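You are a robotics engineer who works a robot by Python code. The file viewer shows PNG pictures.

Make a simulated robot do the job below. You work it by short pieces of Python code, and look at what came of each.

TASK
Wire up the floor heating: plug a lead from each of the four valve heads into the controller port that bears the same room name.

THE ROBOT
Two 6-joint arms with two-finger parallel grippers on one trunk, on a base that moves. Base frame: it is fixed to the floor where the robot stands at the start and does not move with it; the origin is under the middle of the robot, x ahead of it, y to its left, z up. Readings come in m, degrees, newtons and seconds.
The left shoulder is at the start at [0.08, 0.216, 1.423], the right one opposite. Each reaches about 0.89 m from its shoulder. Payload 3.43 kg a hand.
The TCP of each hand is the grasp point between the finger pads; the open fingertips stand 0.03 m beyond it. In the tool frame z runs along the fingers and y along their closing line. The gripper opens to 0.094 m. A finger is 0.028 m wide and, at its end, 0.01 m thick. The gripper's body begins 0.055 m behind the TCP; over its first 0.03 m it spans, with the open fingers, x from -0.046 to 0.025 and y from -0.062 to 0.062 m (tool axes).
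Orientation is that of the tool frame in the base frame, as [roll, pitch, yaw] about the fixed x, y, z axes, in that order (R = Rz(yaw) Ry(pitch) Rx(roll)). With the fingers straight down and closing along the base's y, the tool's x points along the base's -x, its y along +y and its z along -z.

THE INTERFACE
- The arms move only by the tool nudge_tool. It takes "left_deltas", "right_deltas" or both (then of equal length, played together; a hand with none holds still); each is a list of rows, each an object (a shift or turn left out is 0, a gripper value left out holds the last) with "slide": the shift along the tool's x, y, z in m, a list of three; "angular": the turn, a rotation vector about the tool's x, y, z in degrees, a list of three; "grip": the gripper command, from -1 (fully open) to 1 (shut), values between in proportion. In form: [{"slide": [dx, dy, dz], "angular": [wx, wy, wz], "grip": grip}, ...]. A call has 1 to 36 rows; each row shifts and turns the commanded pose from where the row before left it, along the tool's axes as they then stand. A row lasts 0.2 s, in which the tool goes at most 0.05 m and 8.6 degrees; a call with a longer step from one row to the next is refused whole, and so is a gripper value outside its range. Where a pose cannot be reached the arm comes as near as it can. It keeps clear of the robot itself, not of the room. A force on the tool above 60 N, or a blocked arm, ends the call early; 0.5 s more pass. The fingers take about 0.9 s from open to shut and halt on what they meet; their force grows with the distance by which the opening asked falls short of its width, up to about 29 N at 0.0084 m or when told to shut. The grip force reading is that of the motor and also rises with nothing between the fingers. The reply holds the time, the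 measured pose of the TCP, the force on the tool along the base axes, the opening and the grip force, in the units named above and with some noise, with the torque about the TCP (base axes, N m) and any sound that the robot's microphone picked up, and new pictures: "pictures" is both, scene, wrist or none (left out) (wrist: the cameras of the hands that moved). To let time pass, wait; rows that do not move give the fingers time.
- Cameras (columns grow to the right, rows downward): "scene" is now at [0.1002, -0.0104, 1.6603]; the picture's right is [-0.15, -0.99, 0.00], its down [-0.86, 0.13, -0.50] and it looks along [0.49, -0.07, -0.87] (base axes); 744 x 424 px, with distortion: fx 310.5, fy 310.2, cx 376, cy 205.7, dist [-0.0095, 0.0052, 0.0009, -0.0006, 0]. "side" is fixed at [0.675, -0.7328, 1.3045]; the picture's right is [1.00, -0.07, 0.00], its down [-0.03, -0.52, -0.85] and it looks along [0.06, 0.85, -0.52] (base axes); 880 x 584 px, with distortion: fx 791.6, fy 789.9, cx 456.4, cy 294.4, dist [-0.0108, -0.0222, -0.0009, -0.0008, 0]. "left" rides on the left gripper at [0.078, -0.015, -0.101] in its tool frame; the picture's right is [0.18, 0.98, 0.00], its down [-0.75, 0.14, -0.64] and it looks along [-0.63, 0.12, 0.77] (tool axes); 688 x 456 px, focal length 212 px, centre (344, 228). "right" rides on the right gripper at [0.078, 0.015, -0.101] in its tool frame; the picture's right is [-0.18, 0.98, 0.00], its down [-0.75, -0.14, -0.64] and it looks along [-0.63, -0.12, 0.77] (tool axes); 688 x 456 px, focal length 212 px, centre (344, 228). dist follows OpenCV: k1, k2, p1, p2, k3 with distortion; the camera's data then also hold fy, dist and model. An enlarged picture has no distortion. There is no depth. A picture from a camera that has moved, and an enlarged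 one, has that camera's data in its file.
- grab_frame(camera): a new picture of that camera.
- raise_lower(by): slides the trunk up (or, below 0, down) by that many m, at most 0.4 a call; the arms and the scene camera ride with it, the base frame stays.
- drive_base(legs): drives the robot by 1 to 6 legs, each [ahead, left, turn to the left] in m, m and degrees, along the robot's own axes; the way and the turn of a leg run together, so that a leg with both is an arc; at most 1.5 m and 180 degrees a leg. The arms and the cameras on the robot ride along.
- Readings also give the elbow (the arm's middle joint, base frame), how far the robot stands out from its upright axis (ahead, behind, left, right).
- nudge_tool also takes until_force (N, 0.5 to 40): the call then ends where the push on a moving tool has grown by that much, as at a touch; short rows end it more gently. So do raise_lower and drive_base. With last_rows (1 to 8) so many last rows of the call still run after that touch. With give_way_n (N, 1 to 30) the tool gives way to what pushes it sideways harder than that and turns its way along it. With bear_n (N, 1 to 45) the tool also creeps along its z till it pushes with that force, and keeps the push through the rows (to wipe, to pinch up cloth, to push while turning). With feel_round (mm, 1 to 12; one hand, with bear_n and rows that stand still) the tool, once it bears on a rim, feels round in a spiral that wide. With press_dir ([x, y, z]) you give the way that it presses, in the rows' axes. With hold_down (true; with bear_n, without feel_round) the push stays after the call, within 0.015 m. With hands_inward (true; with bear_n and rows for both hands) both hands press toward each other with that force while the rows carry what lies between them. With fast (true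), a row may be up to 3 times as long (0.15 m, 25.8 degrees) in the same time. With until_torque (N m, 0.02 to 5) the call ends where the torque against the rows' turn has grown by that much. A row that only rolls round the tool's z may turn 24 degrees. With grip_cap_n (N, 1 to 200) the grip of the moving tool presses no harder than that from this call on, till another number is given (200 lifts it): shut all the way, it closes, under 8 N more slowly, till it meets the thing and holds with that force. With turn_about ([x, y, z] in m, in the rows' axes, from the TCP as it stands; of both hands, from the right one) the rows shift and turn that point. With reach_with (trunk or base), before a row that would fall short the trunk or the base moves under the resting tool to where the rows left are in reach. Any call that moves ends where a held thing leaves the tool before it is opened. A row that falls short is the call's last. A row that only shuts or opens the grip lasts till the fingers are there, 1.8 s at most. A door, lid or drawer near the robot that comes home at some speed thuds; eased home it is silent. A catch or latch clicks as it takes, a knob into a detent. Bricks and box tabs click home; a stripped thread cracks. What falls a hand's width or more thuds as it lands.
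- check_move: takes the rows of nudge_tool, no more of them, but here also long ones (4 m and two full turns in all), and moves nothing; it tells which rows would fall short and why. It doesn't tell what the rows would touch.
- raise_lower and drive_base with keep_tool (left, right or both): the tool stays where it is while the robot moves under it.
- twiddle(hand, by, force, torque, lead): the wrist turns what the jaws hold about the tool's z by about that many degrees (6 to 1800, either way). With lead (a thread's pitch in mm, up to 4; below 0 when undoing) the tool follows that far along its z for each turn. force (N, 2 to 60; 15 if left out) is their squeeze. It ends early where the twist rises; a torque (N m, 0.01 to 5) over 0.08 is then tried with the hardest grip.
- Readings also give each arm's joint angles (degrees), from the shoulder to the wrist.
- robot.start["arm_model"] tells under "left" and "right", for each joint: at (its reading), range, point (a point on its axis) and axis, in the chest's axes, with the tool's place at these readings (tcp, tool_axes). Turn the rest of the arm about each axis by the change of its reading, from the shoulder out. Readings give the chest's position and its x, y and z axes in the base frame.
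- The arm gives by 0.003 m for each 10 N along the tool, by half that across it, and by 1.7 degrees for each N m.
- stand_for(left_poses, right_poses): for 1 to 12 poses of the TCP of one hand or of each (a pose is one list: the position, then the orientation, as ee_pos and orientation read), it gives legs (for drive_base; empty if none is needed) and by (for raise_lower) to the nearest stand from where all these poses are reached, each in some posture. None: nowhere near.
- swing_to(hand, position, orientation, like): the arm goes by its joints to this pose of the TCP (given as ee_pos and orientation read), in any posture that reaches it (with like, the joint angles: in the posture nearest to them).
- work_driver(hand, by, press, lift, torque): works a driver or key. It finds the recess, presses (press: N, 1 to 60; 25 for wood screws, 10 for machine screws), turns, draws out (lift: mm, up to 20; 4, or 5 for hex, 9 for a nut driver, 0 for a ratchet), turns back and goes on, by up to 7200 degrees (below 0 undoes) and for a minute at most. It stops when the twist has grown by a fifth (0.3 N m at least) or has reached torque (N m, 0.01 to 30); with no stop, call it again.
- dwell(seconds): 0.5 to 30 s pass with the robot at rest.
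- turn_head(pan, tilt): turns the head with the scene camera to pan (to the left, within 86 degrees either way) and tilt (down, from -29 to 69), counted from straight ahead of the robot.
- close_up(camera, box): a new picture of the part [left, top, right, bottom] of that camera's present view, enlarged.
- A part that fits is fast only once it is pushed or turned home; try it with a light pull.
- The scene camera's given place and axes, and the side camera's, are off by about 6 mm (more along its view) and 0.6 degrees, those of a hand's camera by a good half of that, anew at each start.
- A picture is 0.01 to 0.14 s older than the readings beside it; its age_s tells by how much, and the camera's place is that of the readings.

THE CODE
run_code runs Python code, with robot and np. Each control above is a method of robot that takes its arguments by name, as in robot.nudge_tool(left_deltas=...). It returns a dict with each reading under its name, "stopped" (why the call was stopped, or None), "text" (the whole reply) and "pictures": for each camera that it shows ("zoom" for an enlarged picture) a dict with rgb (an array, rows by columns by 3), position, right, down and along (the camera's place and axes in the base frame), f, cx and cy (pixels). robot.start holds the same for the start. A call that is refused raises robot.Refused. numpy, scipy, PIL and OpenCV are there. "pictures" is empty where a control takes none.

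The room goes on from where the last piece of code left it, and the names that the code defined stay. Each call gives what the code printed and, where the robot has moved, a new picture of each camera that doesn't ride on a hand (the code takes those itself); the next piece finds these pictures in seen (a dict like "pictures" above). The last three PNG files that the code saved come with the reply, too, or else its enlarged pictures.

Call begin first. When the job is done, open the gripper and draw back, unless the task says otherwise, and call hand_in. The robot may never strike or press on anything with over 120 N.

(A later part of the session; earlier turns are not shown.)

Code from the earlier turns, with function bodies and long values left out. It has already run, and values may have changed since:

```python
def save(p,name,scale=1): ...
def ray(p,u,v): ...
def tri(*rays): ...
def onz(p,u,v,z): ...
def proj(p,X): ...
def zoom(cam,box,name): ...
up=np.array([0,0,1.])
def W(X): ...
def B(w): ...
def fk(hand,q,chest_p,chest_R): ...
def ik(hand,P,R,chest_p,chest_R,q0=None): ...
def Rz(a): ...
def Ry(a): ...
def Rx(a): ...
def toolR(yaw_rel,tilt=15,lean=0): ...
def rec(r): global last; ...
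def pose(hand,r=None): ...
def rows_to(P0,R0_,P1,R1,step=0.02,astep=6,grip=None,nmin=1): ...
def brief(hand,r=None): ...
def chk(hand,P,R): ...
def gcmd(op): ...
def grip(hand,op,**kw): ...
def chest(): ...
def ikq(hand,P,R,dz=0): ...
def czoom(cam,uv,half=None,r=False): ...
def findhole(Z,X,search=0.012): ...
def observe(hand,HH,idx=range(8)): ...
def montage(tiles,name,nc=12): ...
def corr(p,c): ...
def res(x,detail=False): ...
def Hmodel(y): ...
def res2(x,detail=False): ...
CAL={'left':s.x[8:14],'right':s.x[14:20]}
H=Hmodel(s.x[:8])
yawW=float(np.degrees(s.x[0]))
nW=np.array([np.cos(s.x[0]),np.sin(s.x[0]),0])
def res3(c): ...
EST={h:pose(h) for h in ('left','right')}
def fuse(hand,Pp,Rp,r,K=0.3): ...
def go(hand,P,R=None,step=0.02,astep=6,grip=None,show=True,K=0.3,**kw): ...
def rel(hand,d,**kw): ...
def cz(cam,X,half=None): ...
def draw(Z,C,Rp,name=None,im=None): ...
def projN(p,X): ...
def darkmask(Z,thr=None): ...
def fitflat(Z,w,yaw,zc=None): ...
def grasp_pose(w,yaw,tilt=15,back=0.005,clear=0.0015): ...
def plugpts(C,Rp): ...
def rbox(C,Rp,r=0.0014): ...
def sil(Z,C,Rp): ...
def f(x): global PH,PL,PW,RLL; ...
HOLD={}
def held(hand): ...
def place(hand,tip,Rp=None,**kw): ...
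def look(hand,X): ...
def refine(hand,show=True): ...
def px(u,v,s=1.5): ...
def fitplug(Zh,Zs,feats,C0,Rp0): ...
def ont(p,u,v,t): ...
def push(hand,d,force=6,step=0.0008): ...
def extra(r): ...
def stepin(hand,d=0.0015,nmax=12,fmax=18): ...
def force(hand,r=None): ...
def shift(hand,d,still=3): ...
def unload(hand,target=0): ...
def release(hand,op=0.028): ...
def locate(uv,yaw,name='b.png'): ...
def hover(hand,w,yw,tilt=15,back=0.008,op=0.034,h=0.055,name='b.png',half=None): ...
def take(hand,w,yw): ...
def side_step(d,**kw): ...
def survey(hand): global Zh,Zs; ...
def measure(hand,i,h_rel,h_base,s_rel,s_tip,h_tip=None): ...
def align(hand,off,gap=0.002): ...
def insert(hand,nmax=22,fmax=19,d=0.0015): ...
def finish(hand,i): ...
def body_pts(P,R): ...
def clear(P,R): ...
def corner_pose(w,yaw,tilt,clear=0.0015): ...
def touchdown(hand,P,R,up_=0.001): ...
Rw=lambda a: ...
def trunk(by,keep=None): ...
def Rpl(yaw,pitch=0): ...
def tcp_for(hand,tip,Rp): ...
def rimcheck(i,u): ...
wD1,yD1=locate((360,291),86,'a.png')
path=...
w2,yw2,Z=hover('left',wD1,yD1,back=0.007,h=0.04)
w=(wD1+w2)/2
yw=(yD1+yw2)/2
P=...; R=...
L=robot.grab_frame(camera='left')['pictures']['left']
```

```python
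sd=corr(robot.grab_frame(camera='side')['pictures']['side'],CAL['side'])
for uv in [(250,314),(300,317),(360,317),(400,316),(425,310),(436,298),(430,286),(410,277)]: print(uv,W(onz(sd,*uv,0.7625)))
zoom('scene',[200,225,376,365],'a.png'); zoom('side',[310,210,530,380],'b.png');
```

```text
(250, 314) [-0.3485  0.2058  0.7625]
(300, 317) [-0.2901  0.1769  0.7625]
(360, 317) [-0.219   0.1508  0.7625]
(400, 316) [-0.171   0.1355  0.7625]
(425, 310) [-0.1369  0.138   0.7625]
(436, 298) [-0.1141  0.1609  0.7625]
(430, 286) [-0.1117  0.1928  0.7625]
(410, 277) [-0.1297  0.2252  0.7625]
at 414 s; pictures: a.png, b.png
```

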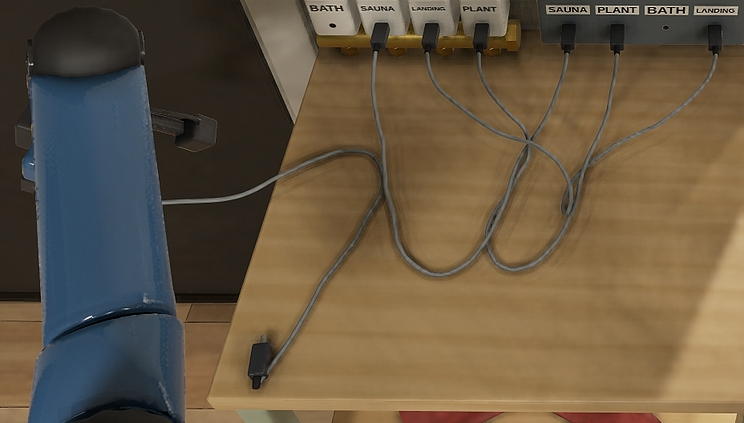

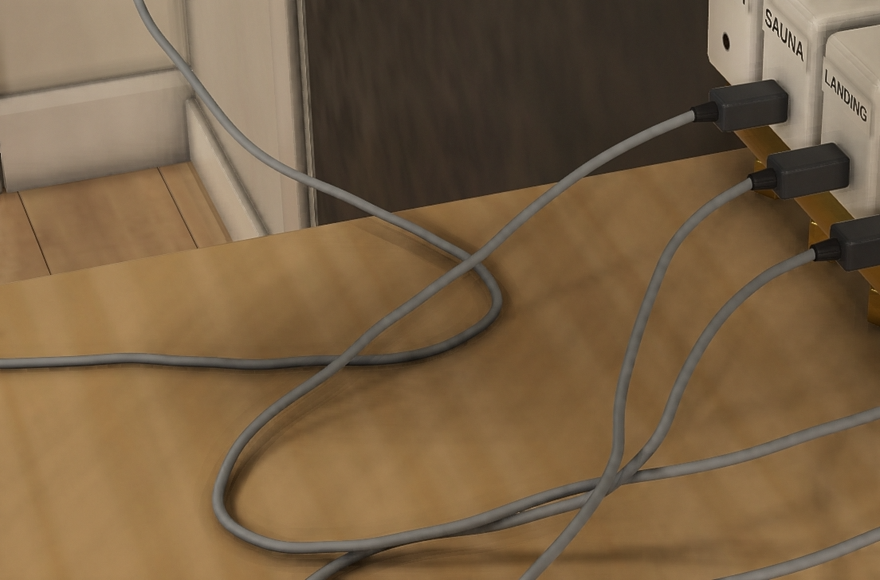

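```python
for k,(t_,y_,p_) in enumerate([([-0.15,0.39,0.93],65,20),([-0.09,0.31,1.02],35,30),([-0.07,0.19,1.05],5,30)]):
    print(ikq('left',*tcp_for('left',B(t_),Rpl(y_,p_))))
    r=place('left',B(t_),Rpl(y_,p_),step=0.006,astep=3,until_force=3)
    zoom('side',[200,60,680,420],'abc'[k]+'.png')
    if r['stopped']: break
```

```text
(array([ 17,  26,   0,  88, -25, -89,  42]), np.float64(0.0))
left W [-0.1697  0.3492  0.9442] rpy [ -0.5 -34.8  65.2] F [-1.4 -0.3  0.2] open 0.0139 gf 28.9 stop None
(array([ 13,  24,   0, 103, -15, -84,  17]), np.float64(0.0))
left W [-0.1287  0.2819  1.0248] rpy [ -0.4 -45.1  35.4] F [-0.4  0.8 -0.4] open 0.0139 gf 29.1 stop None
(array([ 10,  24,   0, 109,   4, -88,  -4]), np.float64(0.0))
left W [-0.1162  0.1851  1.0538] rpy [ -0.4 -45.    5.3] F [-0.2  0.6 -0.5] open 0.0139 gf 28.5 stop None
at 427 s; pictures: scene, side, a.png, b.png, c.png
```

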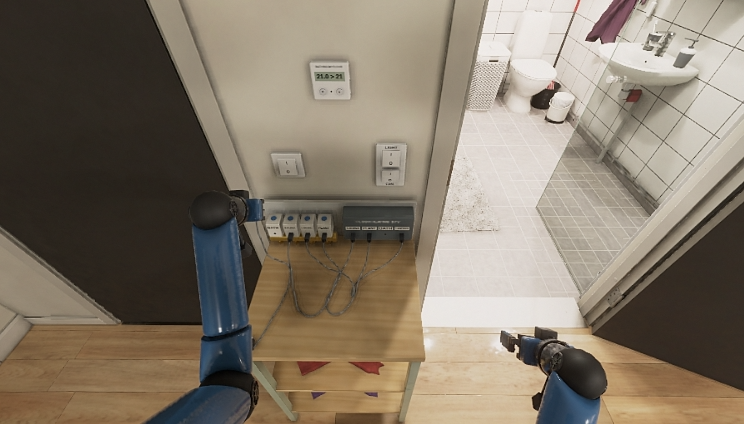

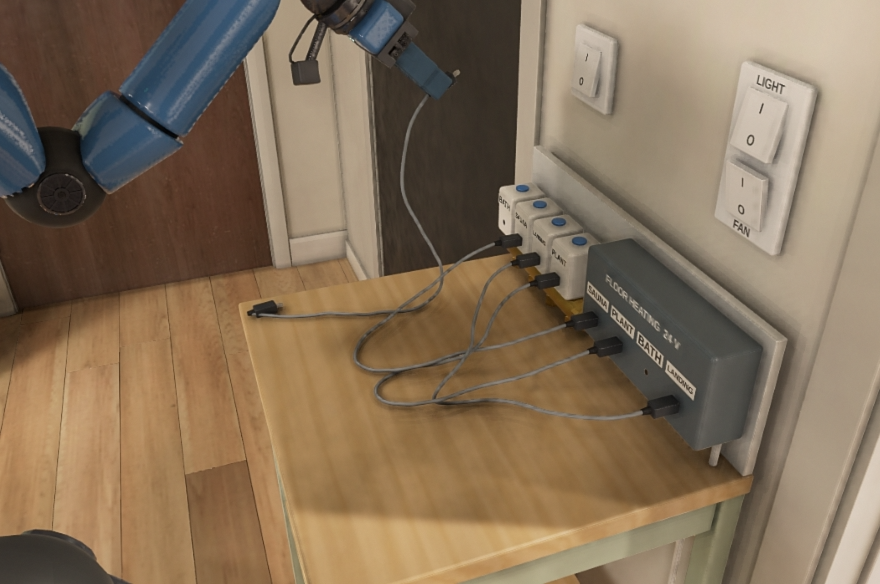

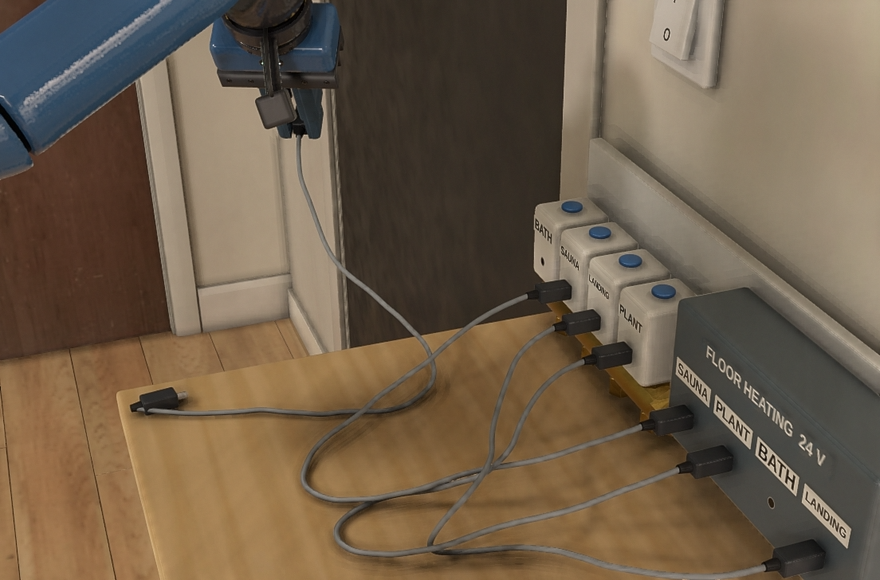

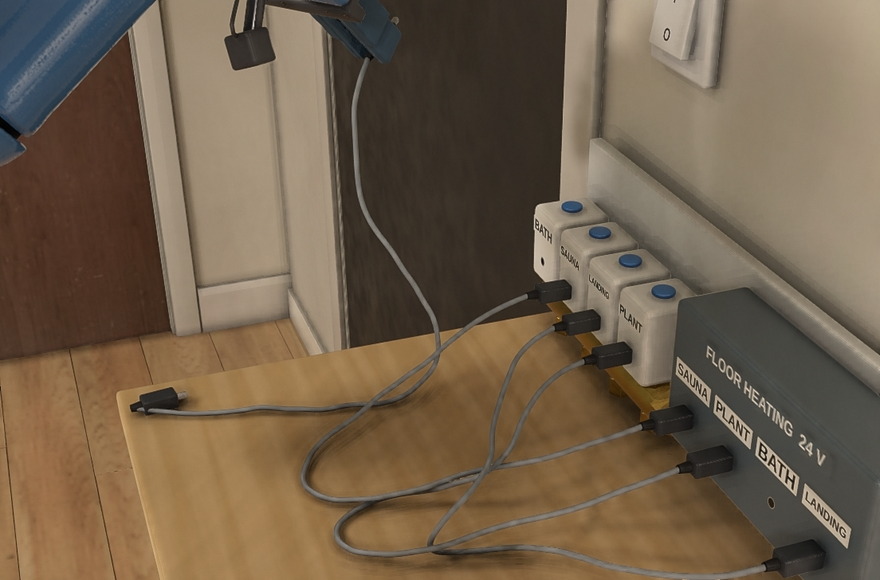

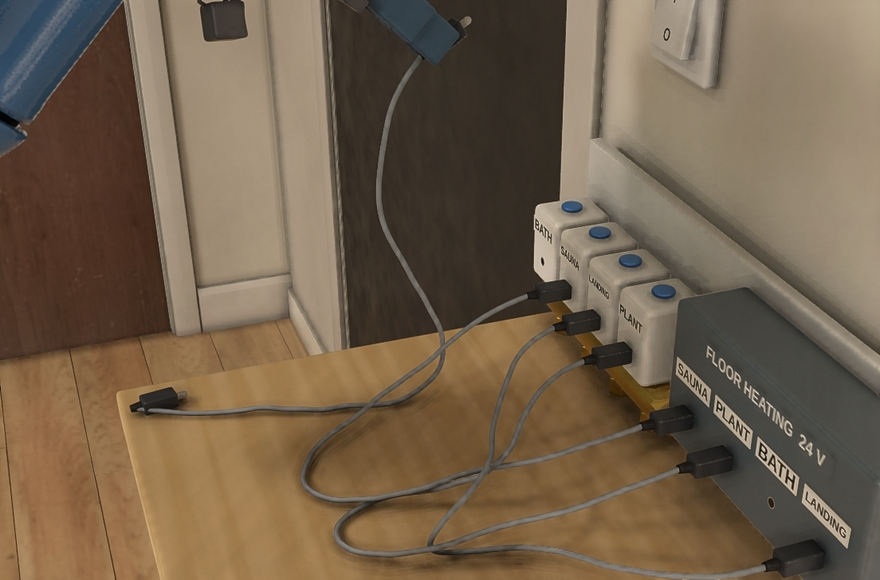

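```python
for k,(t_,y_,p_) in enumerate([([-0.08,0.02,1.08],-10,30),([-0.08,-0.12,1.07],-25,25),([-0.08,-0.20,1.05],-30,25)]):
    q=ikq('left',*tcp_for('left',B(t_),Rpl(y_,p_))); print(q)
    if q[1]>0.001: break
    r=place('left',B(t_),Rpl(y_,p_),step=0.006,astep=3,until_force=3)
    zoom('side',[200,160,680,480],'abc'[k]+'.png')
    if r['stopped']: break
```

```text
(array([ -6,  25,   0, 114,   4, -94,  -3]), np.float64(0.0))
left W [-0.1257  0.0284  1.0847] rpy [  0.6 -44.9 -10.6] F [ 0.3  0.3 -0.6] open 0.0139 gf 29.3 stop None
(array([-17,  31,   0, 104,   5, -96,  -6]), np.float64(0.0))
left W [-0.123  -0.1     1.0761] rpy [  0.2 -40.1 -25.1] F [ 0.3  0.8 -0.6] open 0.0139 gf 29.3 stop None
(array([-24,  33,   0,  96,   4, -90,  -5]), np.float64(0.0))
left W [-0.1209 -0.1749  1.0566] rpy [  0.3 -39.9 -29.9] F [-0.6  0.8 -1.4] open 0.0139 gf 29.0 stop None
at 444 s; pictures: scene, side, a.png, b.png, c.png
```

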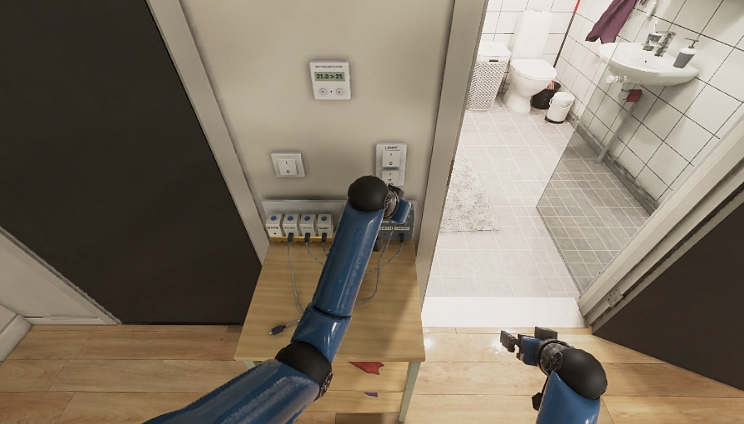

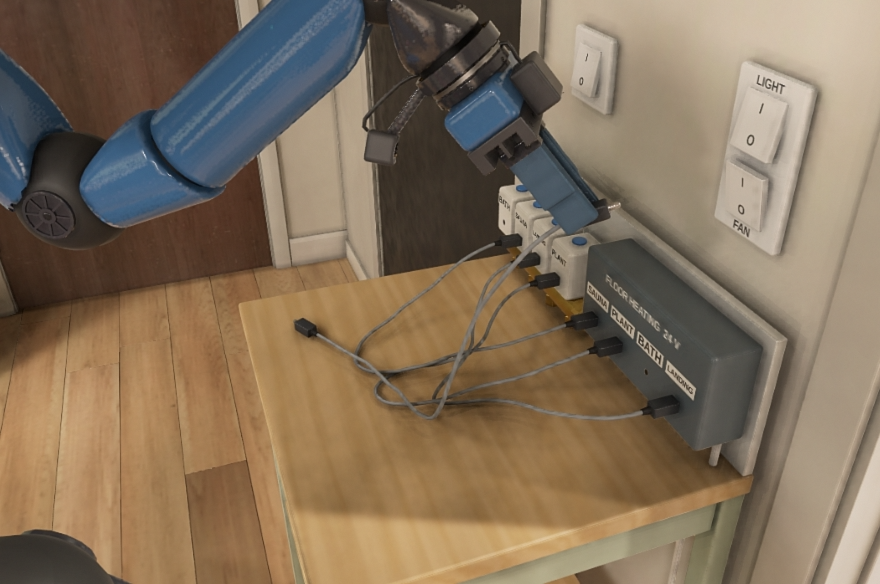

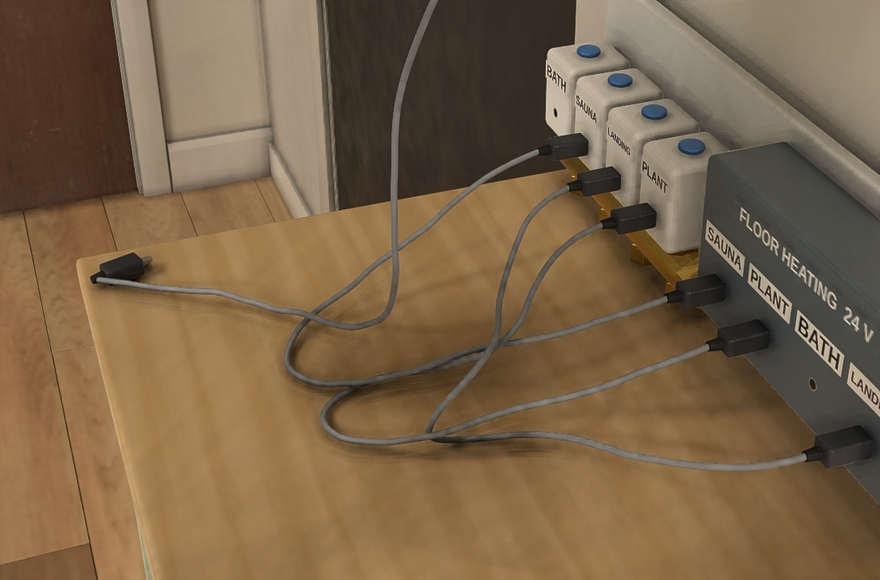

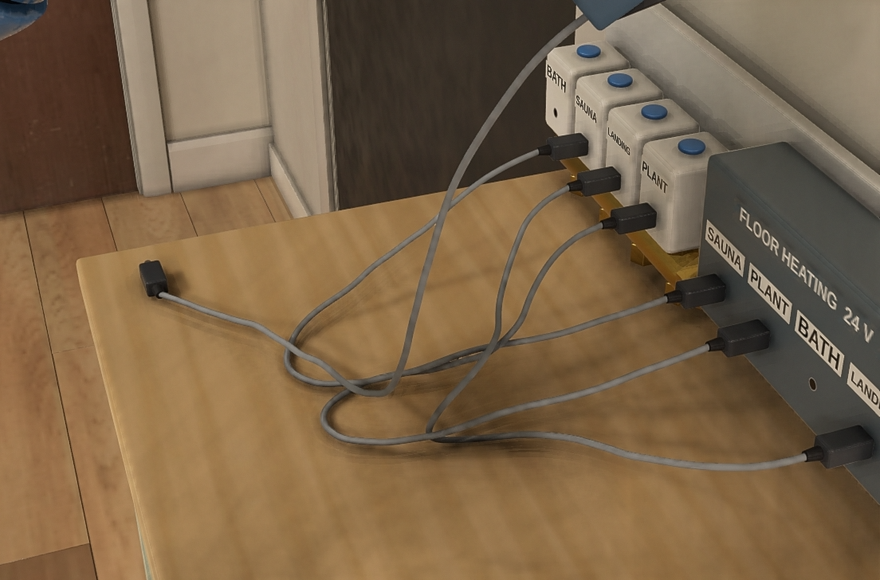

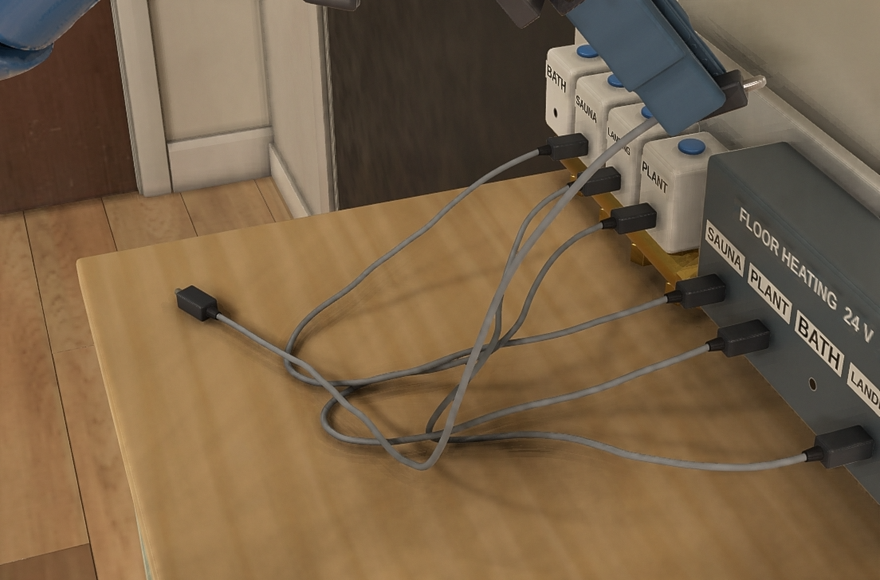

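```python
r=place('left',B([-0.06,-0.17,0.90]),Rpl(-15,10),step=0.008,astep=3)
side_step(-0.08,keep_tool='left'); trunk(-0.09,'both')
print(ikq('left',H[6]-nW*0.012+up*0.026,toolR(0)))
place('left',H[6]-nW*0.03+up*0.02,step=0.008,astep=3)
zoom('side',[200,200,720,540],'c.png')
place('left',H[6]-nW*0.005,step=0.005)
survey('left')
```

```text
left W [-0.1009 -0.1584  0.9196] rpy [  0.3 -25.1 -15.4] F [0.1 0.5 0.1] open 0.0139 gf 29.3 stop None
None [-0.7656 -0.208   0.    ] 16.6 []
left W [-0.1002 -0.1597  0.9204] rpy [  0.5 -25.2 -15.5] F [-0.4 -0.1 -0.8] open 0.0139 gf 28.8 stop None
right W [-0.3672 -0.5579  0.8827] rpy [  0.1 -34.9 -10. ] F [-0.2 -0.3  0.4] open 0.094 gf 0.1 stop None
[0.1864, -0.3887, 1.2352] None []
left W [-0.1002 -0.1587  0.9184] rpy [  0.3 -25.3 -15.6] F [-0.1 -0.4 -0.8] open 0.0139 gf 28.5 stop None
right W [-0.3661 -0.5569  0.8836] rpy [ -0.  -34.9 -10. ] F [ 0.4 -0.4 -0.2] open 0.094 gf 0.0 stop None
(array([-15,  57,   0,  37,  -4, -80,  15]), np.float64(0.0))
left W [-0.0705 -0.1529  0.8814] rpy [  0.3 -15.1   0.3] F [ 0.6 -0.3 -0.1] open 0.0139 gf 28.7 stop None
left W [-0.0434 -0.1523  0.86  ] rpy [ -0.  -14.9  -0. ] F [-0.2  0.2 -0.7] open 0.0139 gf 28.9 stop None
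holes [] corr [0. 0. 0.] [0. 0. 0.] res []
at 456 s; pictures: scene, side, c.png, b.png, a.png
```

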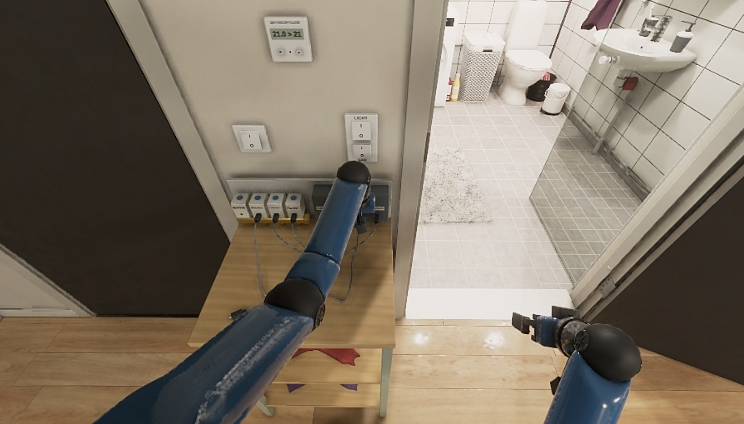

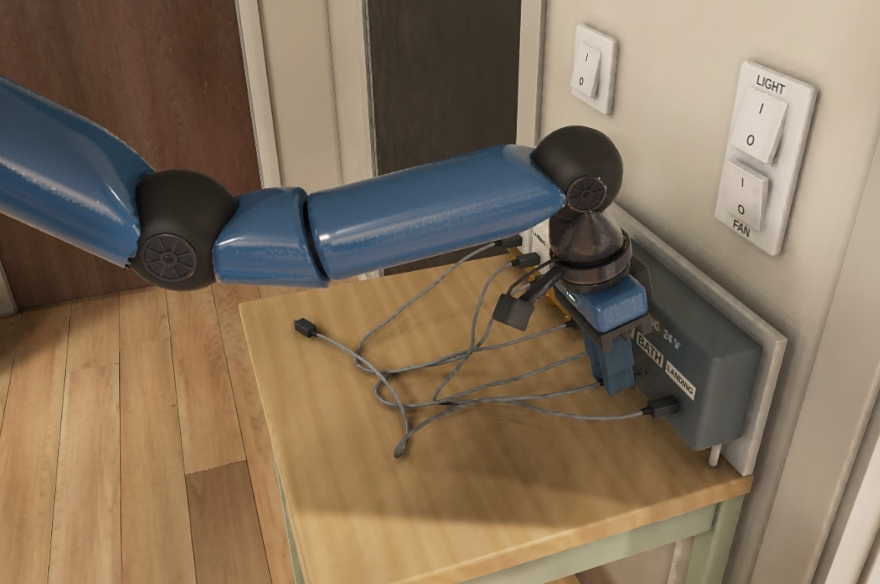

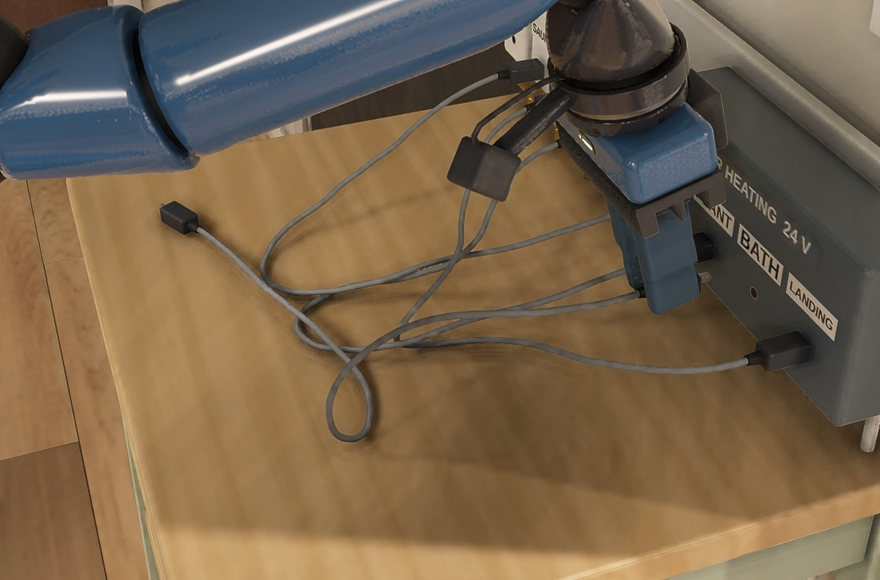

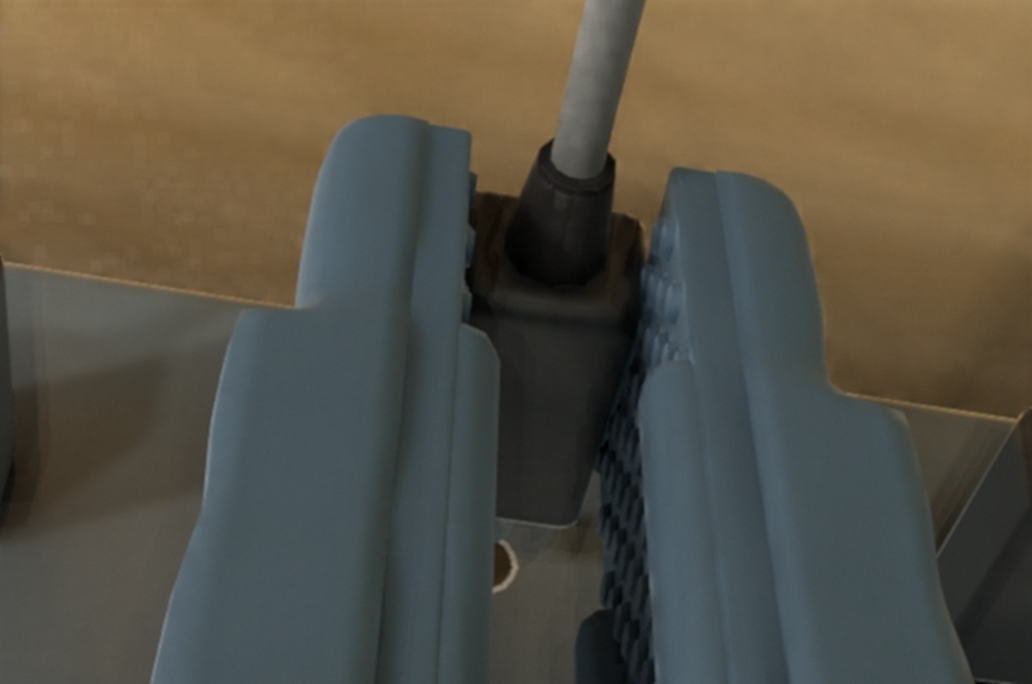

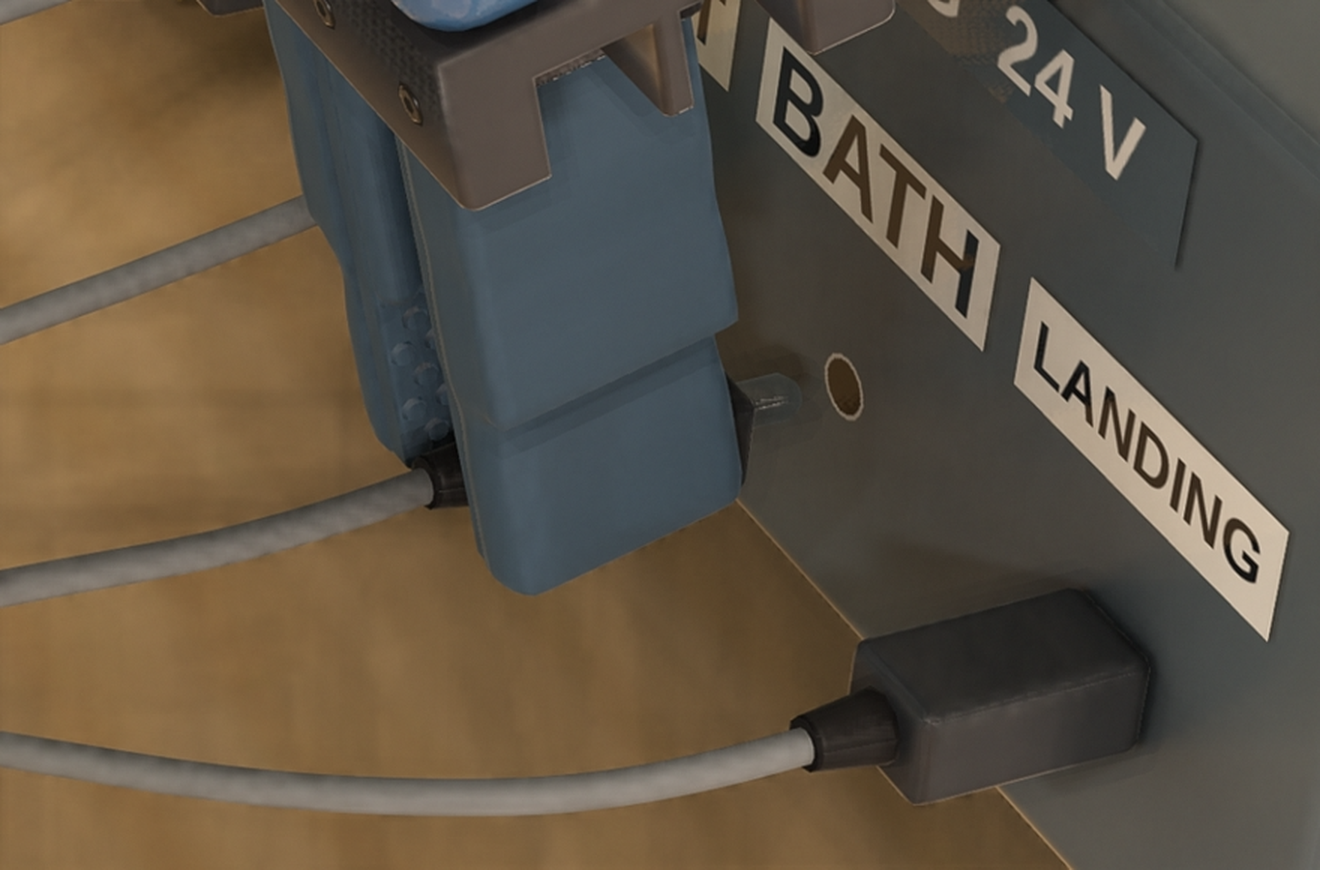

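```python
d=rimcheck(6,519)
off=measure('left',6,(577,164),(556,248),(428,485),(800,392))
off[1]-=d; off[2]+=d*0.8; print(off*1000)
align('left',off)
ok=insert('left')
if ok:
    finish('left',6)
    trunk(0.09,'right')
    go('left',B([-0.20,0.30,0.97]),toolR(30,25))
    side_step(0.16)
    zoom('side',[250,220,700,510],'b.png'); zoom('scene',[250,205,460,365],'c.png');
else: save(cz('side',H[6]-nW*0.015),'a.png')
```

```text
rim pred 508.66016865091126 seen 519 mm 0.984723739571127
res [-0.03 -0.58  0.02 -1.    0.88 -1.13  0.09 -0.16] shift [-0.7104  0.6878  0.3732] pitch,yaw [ 0.584  -0.0732] tip-hole mm [-5.023   0.7336  0.2136]
  by side [-5.1043  0.7336  0.0393]
[-5.1043 -0.2511  0.827 ]
left W [-0.0417 -0.154   0.8589] rpy [ -0.  -14.9  -0. ] F [-0.  -0.5 -0.9] open 0.0139 gf 29.2 stop None
   [-0.0373 -0.1526  0.8603] [0.9 0.1 0.3] []
   [-0.0373 -0.152   0.8601] [-0.   0.6  0.4] []
   [-0.0367 -0.1513  0.8589] [-1.   1.1 -1. ] []
   [-0.0357 -0.1523  0.8586] [-3.4  0.6  0.6] []
   [-0.0341 -0.1512  0.8602] [-5.3  0.3  0.2] []
   [-0.0326 -0.1517  0.8603] [-4.5  1.7 -0.9] []
   [-0.032  -0.1508  0.8611] [-8.4  3.1  1.6] []
   [-0.0321 -0.1524  0.8605] [-10.1   1.9   0.9] []
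   [-0.0316 -0.1522  0.8606] [-11.2   1.3  -0.3] []
   [-0.029  -0.1517  0.8603] [-8.3  0.7  0.8] []
   [-0.0277 -0.1518  0.8591] [-9.3  1.4  2. ] ['heard: snap']
   [-0.0275 -0.1519  0.8604] [-13.6   0.1   2.1] []
   [-0.0275 -0.152   0.8604] [-16.2   1.7   2.5] []
   [-0.0274 -0.1521  0.8605] [-18.9   3.    3.4] []
   [-0.0273 -0.1521  0.8606] [-22.4   3.1   3.4] []
snap True went 0.01438391556243639
   [-0.0275 -0.1519  0.8604] [-13.    0.9   1.9] []
   [-0.0277 -0.152   0.8602] [-3.5  2.2 -0.6] []
   [-0.0279 -0.1519  0.86  ] [ 1.8  0.4 -0.3] []
   [-0.0279 -0.1519  0.8599] [1.9 0.6 0.9] []
   [-0.0272 -0.1523  0.8591] [4.9 1.3 1.2] []
   [-0.0272 -0.1524  0.8592] [1.7 2.  1.7] []
left W [-0.0281 -0.1509  0.8586] rpy [  0.2 -15.1   0.1] F [-0.2  0.3  0.6] open 0.0278 gf 0.0 stop None
left W [-0.0353 -0.1521  0.885 ] rpy [  0.2 -15.2   0.1] F [1.4 0.  0.7] open 0.0278 gf 0.0 stop None
left W [-0.075  -0.1516  0.9051] rpy [ -0.1 -14.8   0.2] F [ 0.7  0.2 -0.2] open 0.0278 gf 0.1 stop None
[0.1863, -0.39, 1.322] None []
left W [-0.0759 -0.1506  0.995 ] rpy [ -0.1 -14.8   0.2] F [ 0.2 -0.1  0.8] open 0.0278 gf 0.1 stop None
right W [-0.3672 -0.5561  0.8832] rpy [  0.  -35.  -10.1] F [-0.2  0.6  0. ] open 0.094 gf 0.0 stop None
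left W [-0.1995  0.3003  0.973 ] rpy [ -0.2 -25.1  30. ] F [-0.1 -0.2 -0.7] open 0.0278 gf 0.0 stop None
None [-0.7668 -0.0511  0.    ] 16.6 []
left W [-0.2006  0.4566  0.97  ] rpy [ -0.  -25.2  29.8] F [0.4 0.1 0.2] open 0.0278 gf 0.1 stop None
right W [-0.369  -0.3993  0.8836] rpy [ -0.1 -35.  -10.1] F [ 0.2  0.1 -0.1] open 0.094 gf 0.0 stop None
at 493 s; pictures: scene, side, a.png, b.png, c.png
```

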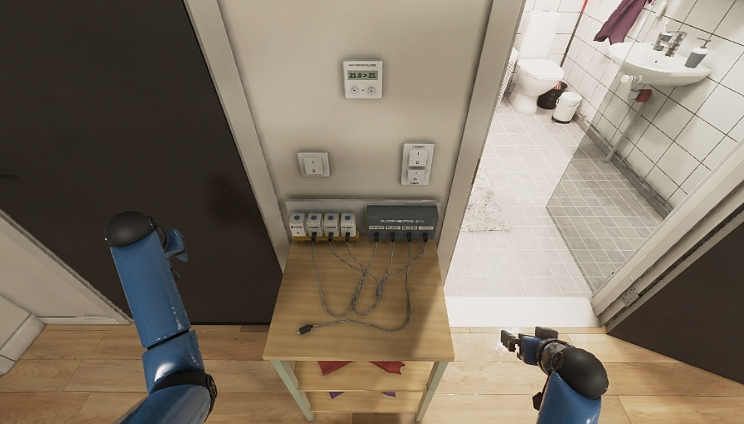

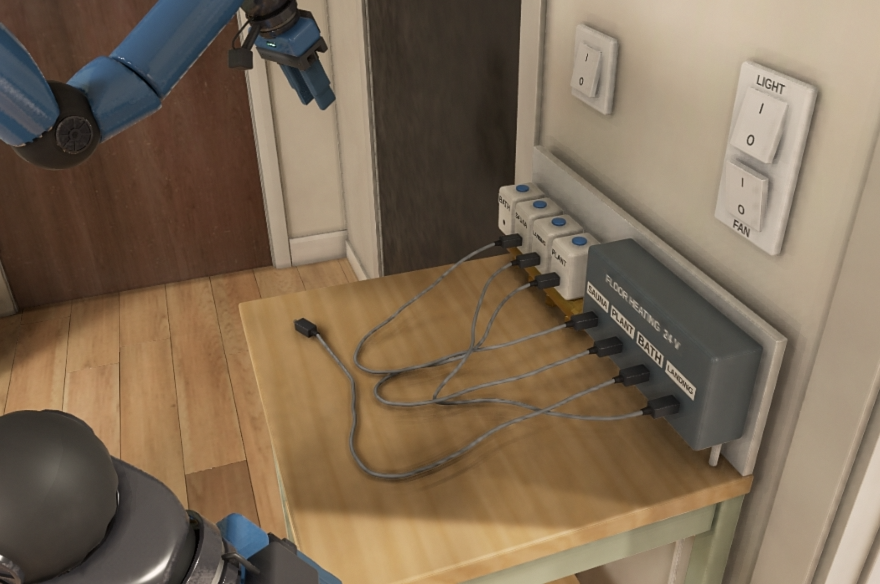

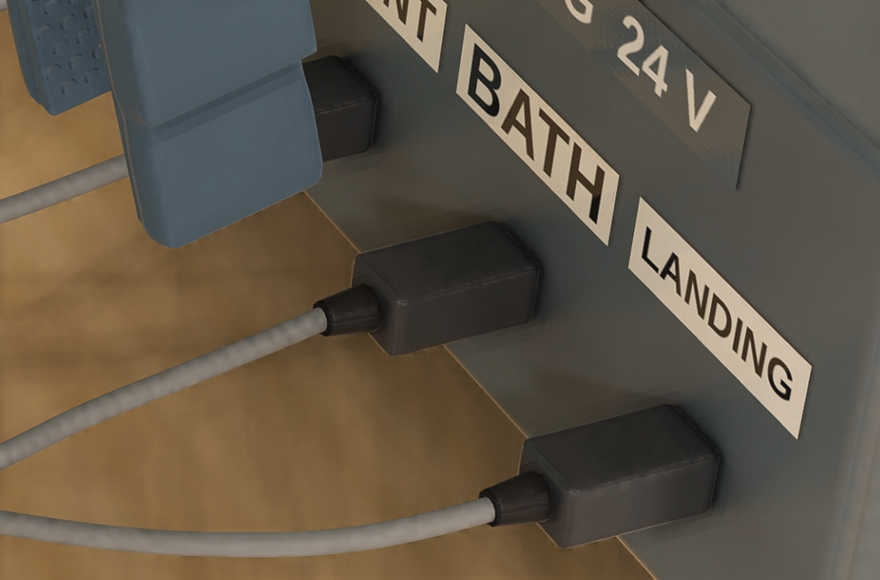

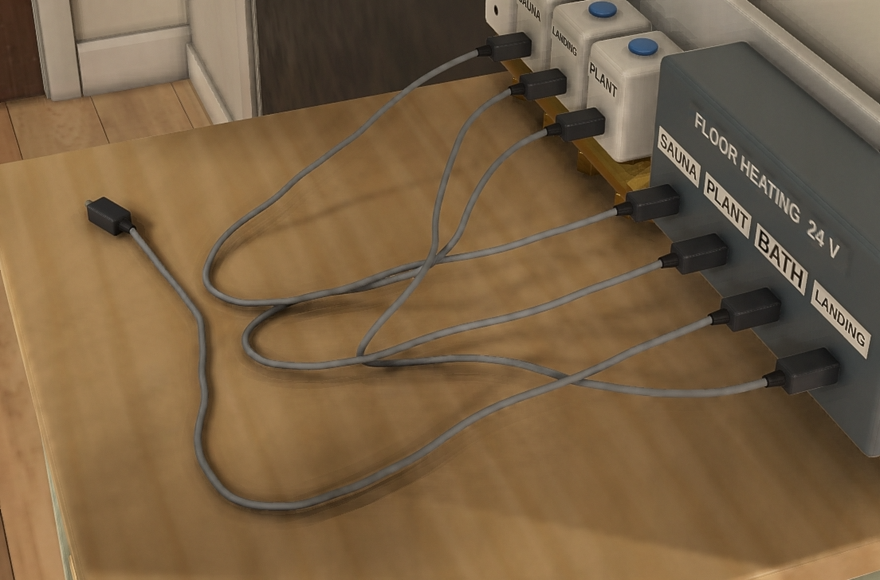

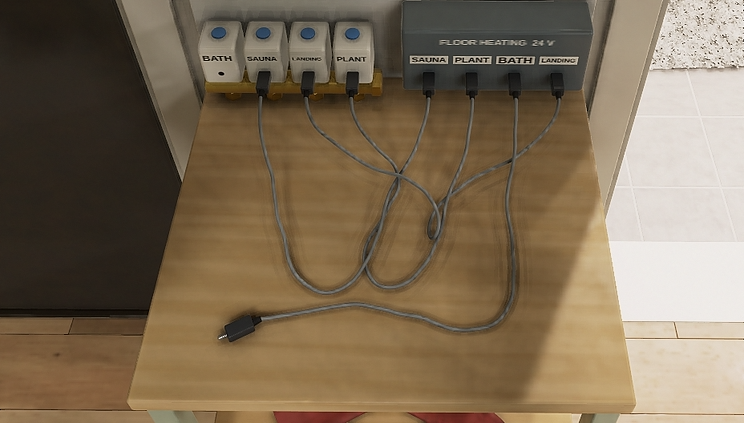

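```python
w,yw=locate((305,327),120,'a.png')
P,R=grasp_pose(w,yw,15,0.007); print(ikq('left',P,R),ikq('left',P+up*0.06,R))
path=[([-0.26,0.18,0.90],90,10),([-0.19,0.22,0.98],55,20),([-0.09,0.225,0.96],20,15),([-0.04,0.21,0.88],0,5)]
for t_,y_,p_ in path: print(t_,ikq('left',*tcp_for('left',B(t_),Rpl(y_,p_))))
go('left',B([-0.26,0.2,0.87]),toolR(80,15))
w2,yw2,Z=hover('left',w,yw,back=0.007,h=0.035)
```

```text
[-0.2887  0.1445  0.7665] 117.29995980222674
(array([ -11,   14,    0,   86,  -13, -108,  125]), np.float64(0.0)) (array([ -11,   13,    0,   97,  -14, -115,  122]), np.float64(0.074))
[-0.26, 0.18, 0.9] (array([ -16,   14,    0,  104,  -30, -115,   90]), np.float64(0.14))
[-0.19, 0.22, 0.98] (array([ -12,   18,    0,  112,  -34, -110,   49]), np.float64(0.0))
[-0.09, 0.225, 0.96] (array([  1,  24,   0, 101,  -9, -96,  15]), np.float64(0.0))
[-0.04, 0.21, 0.88] (array([  4,  33,   0,  75,   2, -88,  -5]), np.float64(0.0))
left W [-0.2593  0.1975  0.8724] rpy [  0.1 -15.   79.9] F [0.1 0.2 0.9] open 0.0278 gf 0.1 stop None
(array([ -11,   13,    0,   86,  -12, -108,  125]), np.float64(0.0)) (array([ -11,   14,    0,   91,  -13, -114,  124]), np.float64(0.0))
left W [-0.281   0.1318  0.8311] rpy [  0.1 -15.1 117.7] F [-0.2 -0.9 -0.3] open 0.0339 gf 0.0 stop None
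[-0.2886  0.1451  0.7665] 118.13631354375681
at 499 s; pictures: scene, side, a.png, b.png
```

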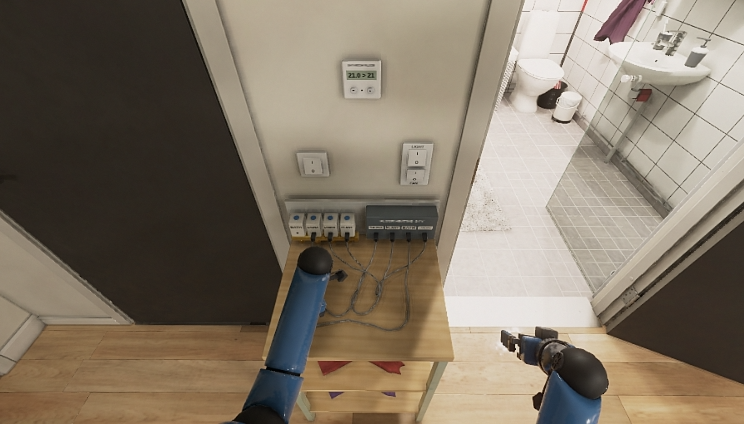

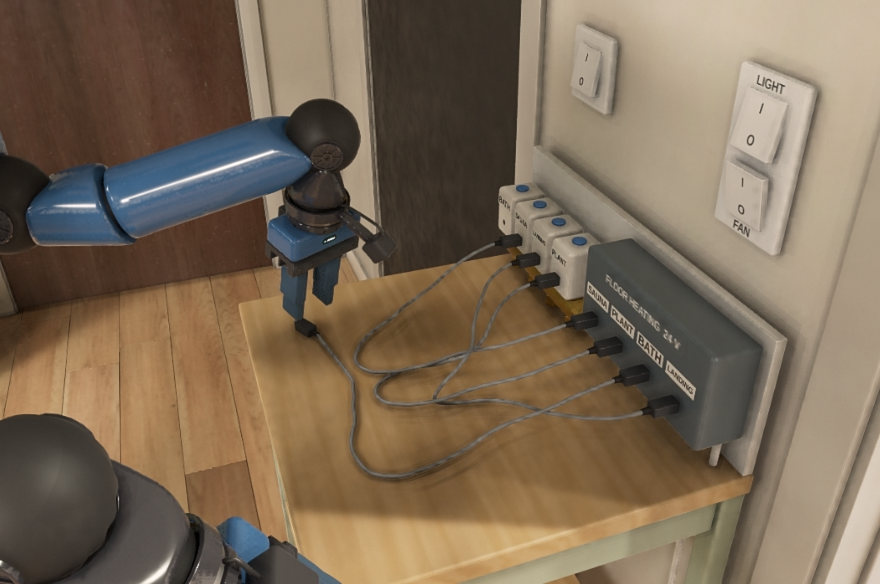

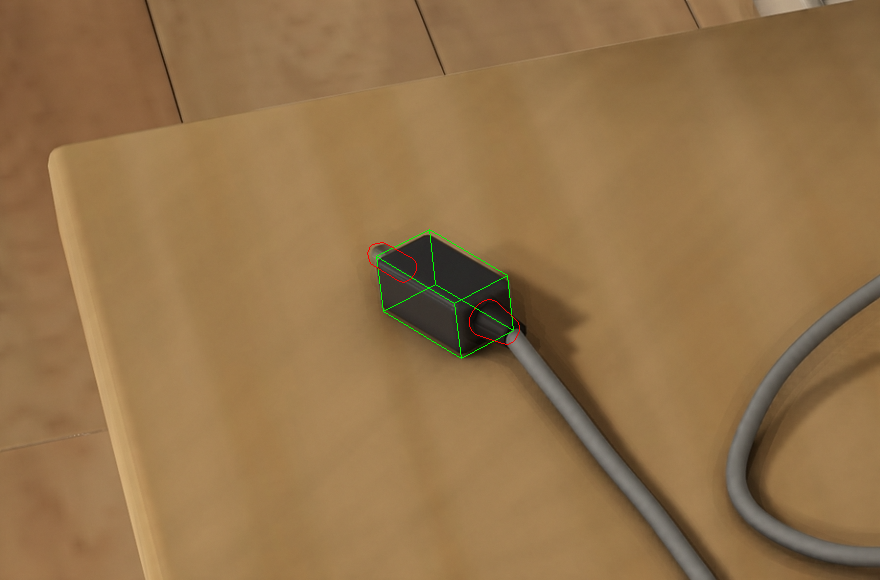

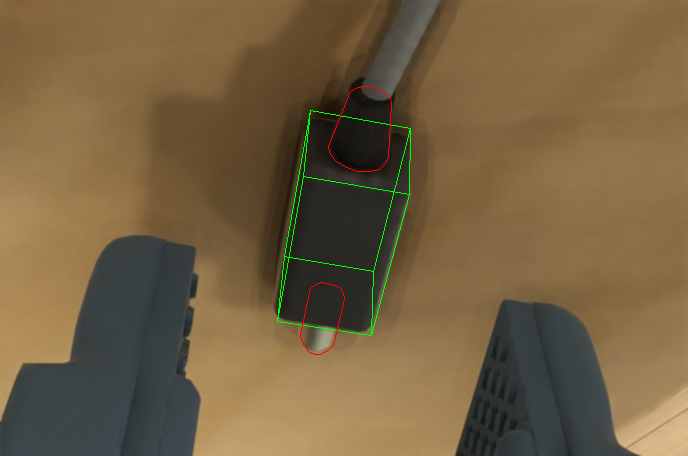

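```python
w=(w+w2)/2; yw=(yw+yw2)/2
P,R=grasp_pose(w,yw,15,0.007)
go('left',P+up*0.02,R,step=0.008)
path=[([-0.27,0.19,0.85],85,0),([-0.22,0.21,0.93],60,15),([-0.17,0.22,0.99],45,25),([-0.09,0.225,0.97],20,15),([-0.04,0.21,0.88],0,5)]
for t_,y_,p_ in path: print(t_,ikq('left',*tcp_for('left',B(t_),Rpl(y_,p_))))
if touchdown('left',P,R):
    grip('left',0); hand='left'
    P,R=EST[hand]; HOLD[hand]=(R.T@(B(w)-P),R.T@Rz(yawW+yw)); HOLD[hand][0][1]=0; print(HOLD[hand][0])
    rel(hand,[0,0,0.03],step=0.006)
    for k,(t_,y_,p_) in enumerate(path):
        r=place('left',B(t_),Rpl(y_,p_),step=0.006,astep=3,until_force=3)
        if k>=2: zoom('side',[250,130,730,480],'abc'[k-2]+'.png')
        if r['stopped']: break
```

```text
left W [-0.2811  0.1313  0.8146] rpy [  0.2 -15.2 117.7] F [ 0.2 -0.3 -0.2] open 0.0339 gf 0.1 stop None
[-0.27, 0.19, 0.85] (array([ -10,   12,    0,  102,  -17, -115,   87]), np.float64(0.001))
[-0.22, 0.21, 0.93] (array([ -12,   14,    0,  110,  -31, -111,   58]), np.float64(0.0))
[-0.17, 0.22, 0.99] (array([ -11,   15,    0,  114,  -33, -102,   40]), np.float64(0.0))
[-0.09, 0.225, 0.97] (array([  1,  24,   0, 102,  -9, -97,  15]), np.float64(0.0))
[-0.04, 0.21, 0.88] (array([  4,  33,   0,  75,   2, -87,  -4]), np.float64(0.0))
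left W [-0.2819  0.1327  0.7988] rpy [  0.1 -15.1 117.7] F [-0.1  0.3 -0.3] open 0.0339 gf 0.1 stop None
touch [-0.2821  0.1335  0.7922] True
left W [-0.282   0.1315  0.7922] rpy [  0.1 -15.1 117.7] F [ 0.3 -0.8  0.6] open 0.0339 gf 0.2 stop None
left W [-0.2819  0.1315  0.792 ] rpy [  0.1 -15.1 117.7] F [-0.3  0.1  0.3] open 0.0139 gf 29.0 stop None
[-0.0069  0.      0.0295]
left W [-0.2814  0.134   0.8249] rpy [  0.1 -15.1 117.6] F [-1.7 -0.2  0.6] open 0.0139 gf 29.0 stop None
left W [-0.2733  0.1527  0.8753] rpy [ -0.1 -14.9  85.3] F [-0.   0.9 -0.9] open 0.0139 gf 29.2 stop None
left W [-0.2422  0.1728  0.9461] rpy [ -0.3 -30.   60.3] F [ 0.6 -0.2  0. ] open 0.0139 gf 29.0 stop None
left W [-0.2031  0.1874  0.9991] rpy [  0.1 -40.3  45. ] F [-0.8 -0.4 -0.1] open 0.0139 gf 29.7 stop None
left W [-0.1329  0.2096  0.9874] rpy [  0.  -30.3  20. ] F [ 0.1 -0.7  0.1] open 0.0139 gf 28.5 stop None
left W [-0.0786  0.2096  0.9019] rpy [  0.1 -20.   -0.2] F [ 0.7 -0.8 -0.4] open 0.0139 gf 28.9 stop None
at 525 s; pictures: scene, side, a.png, b.png, c.png
```

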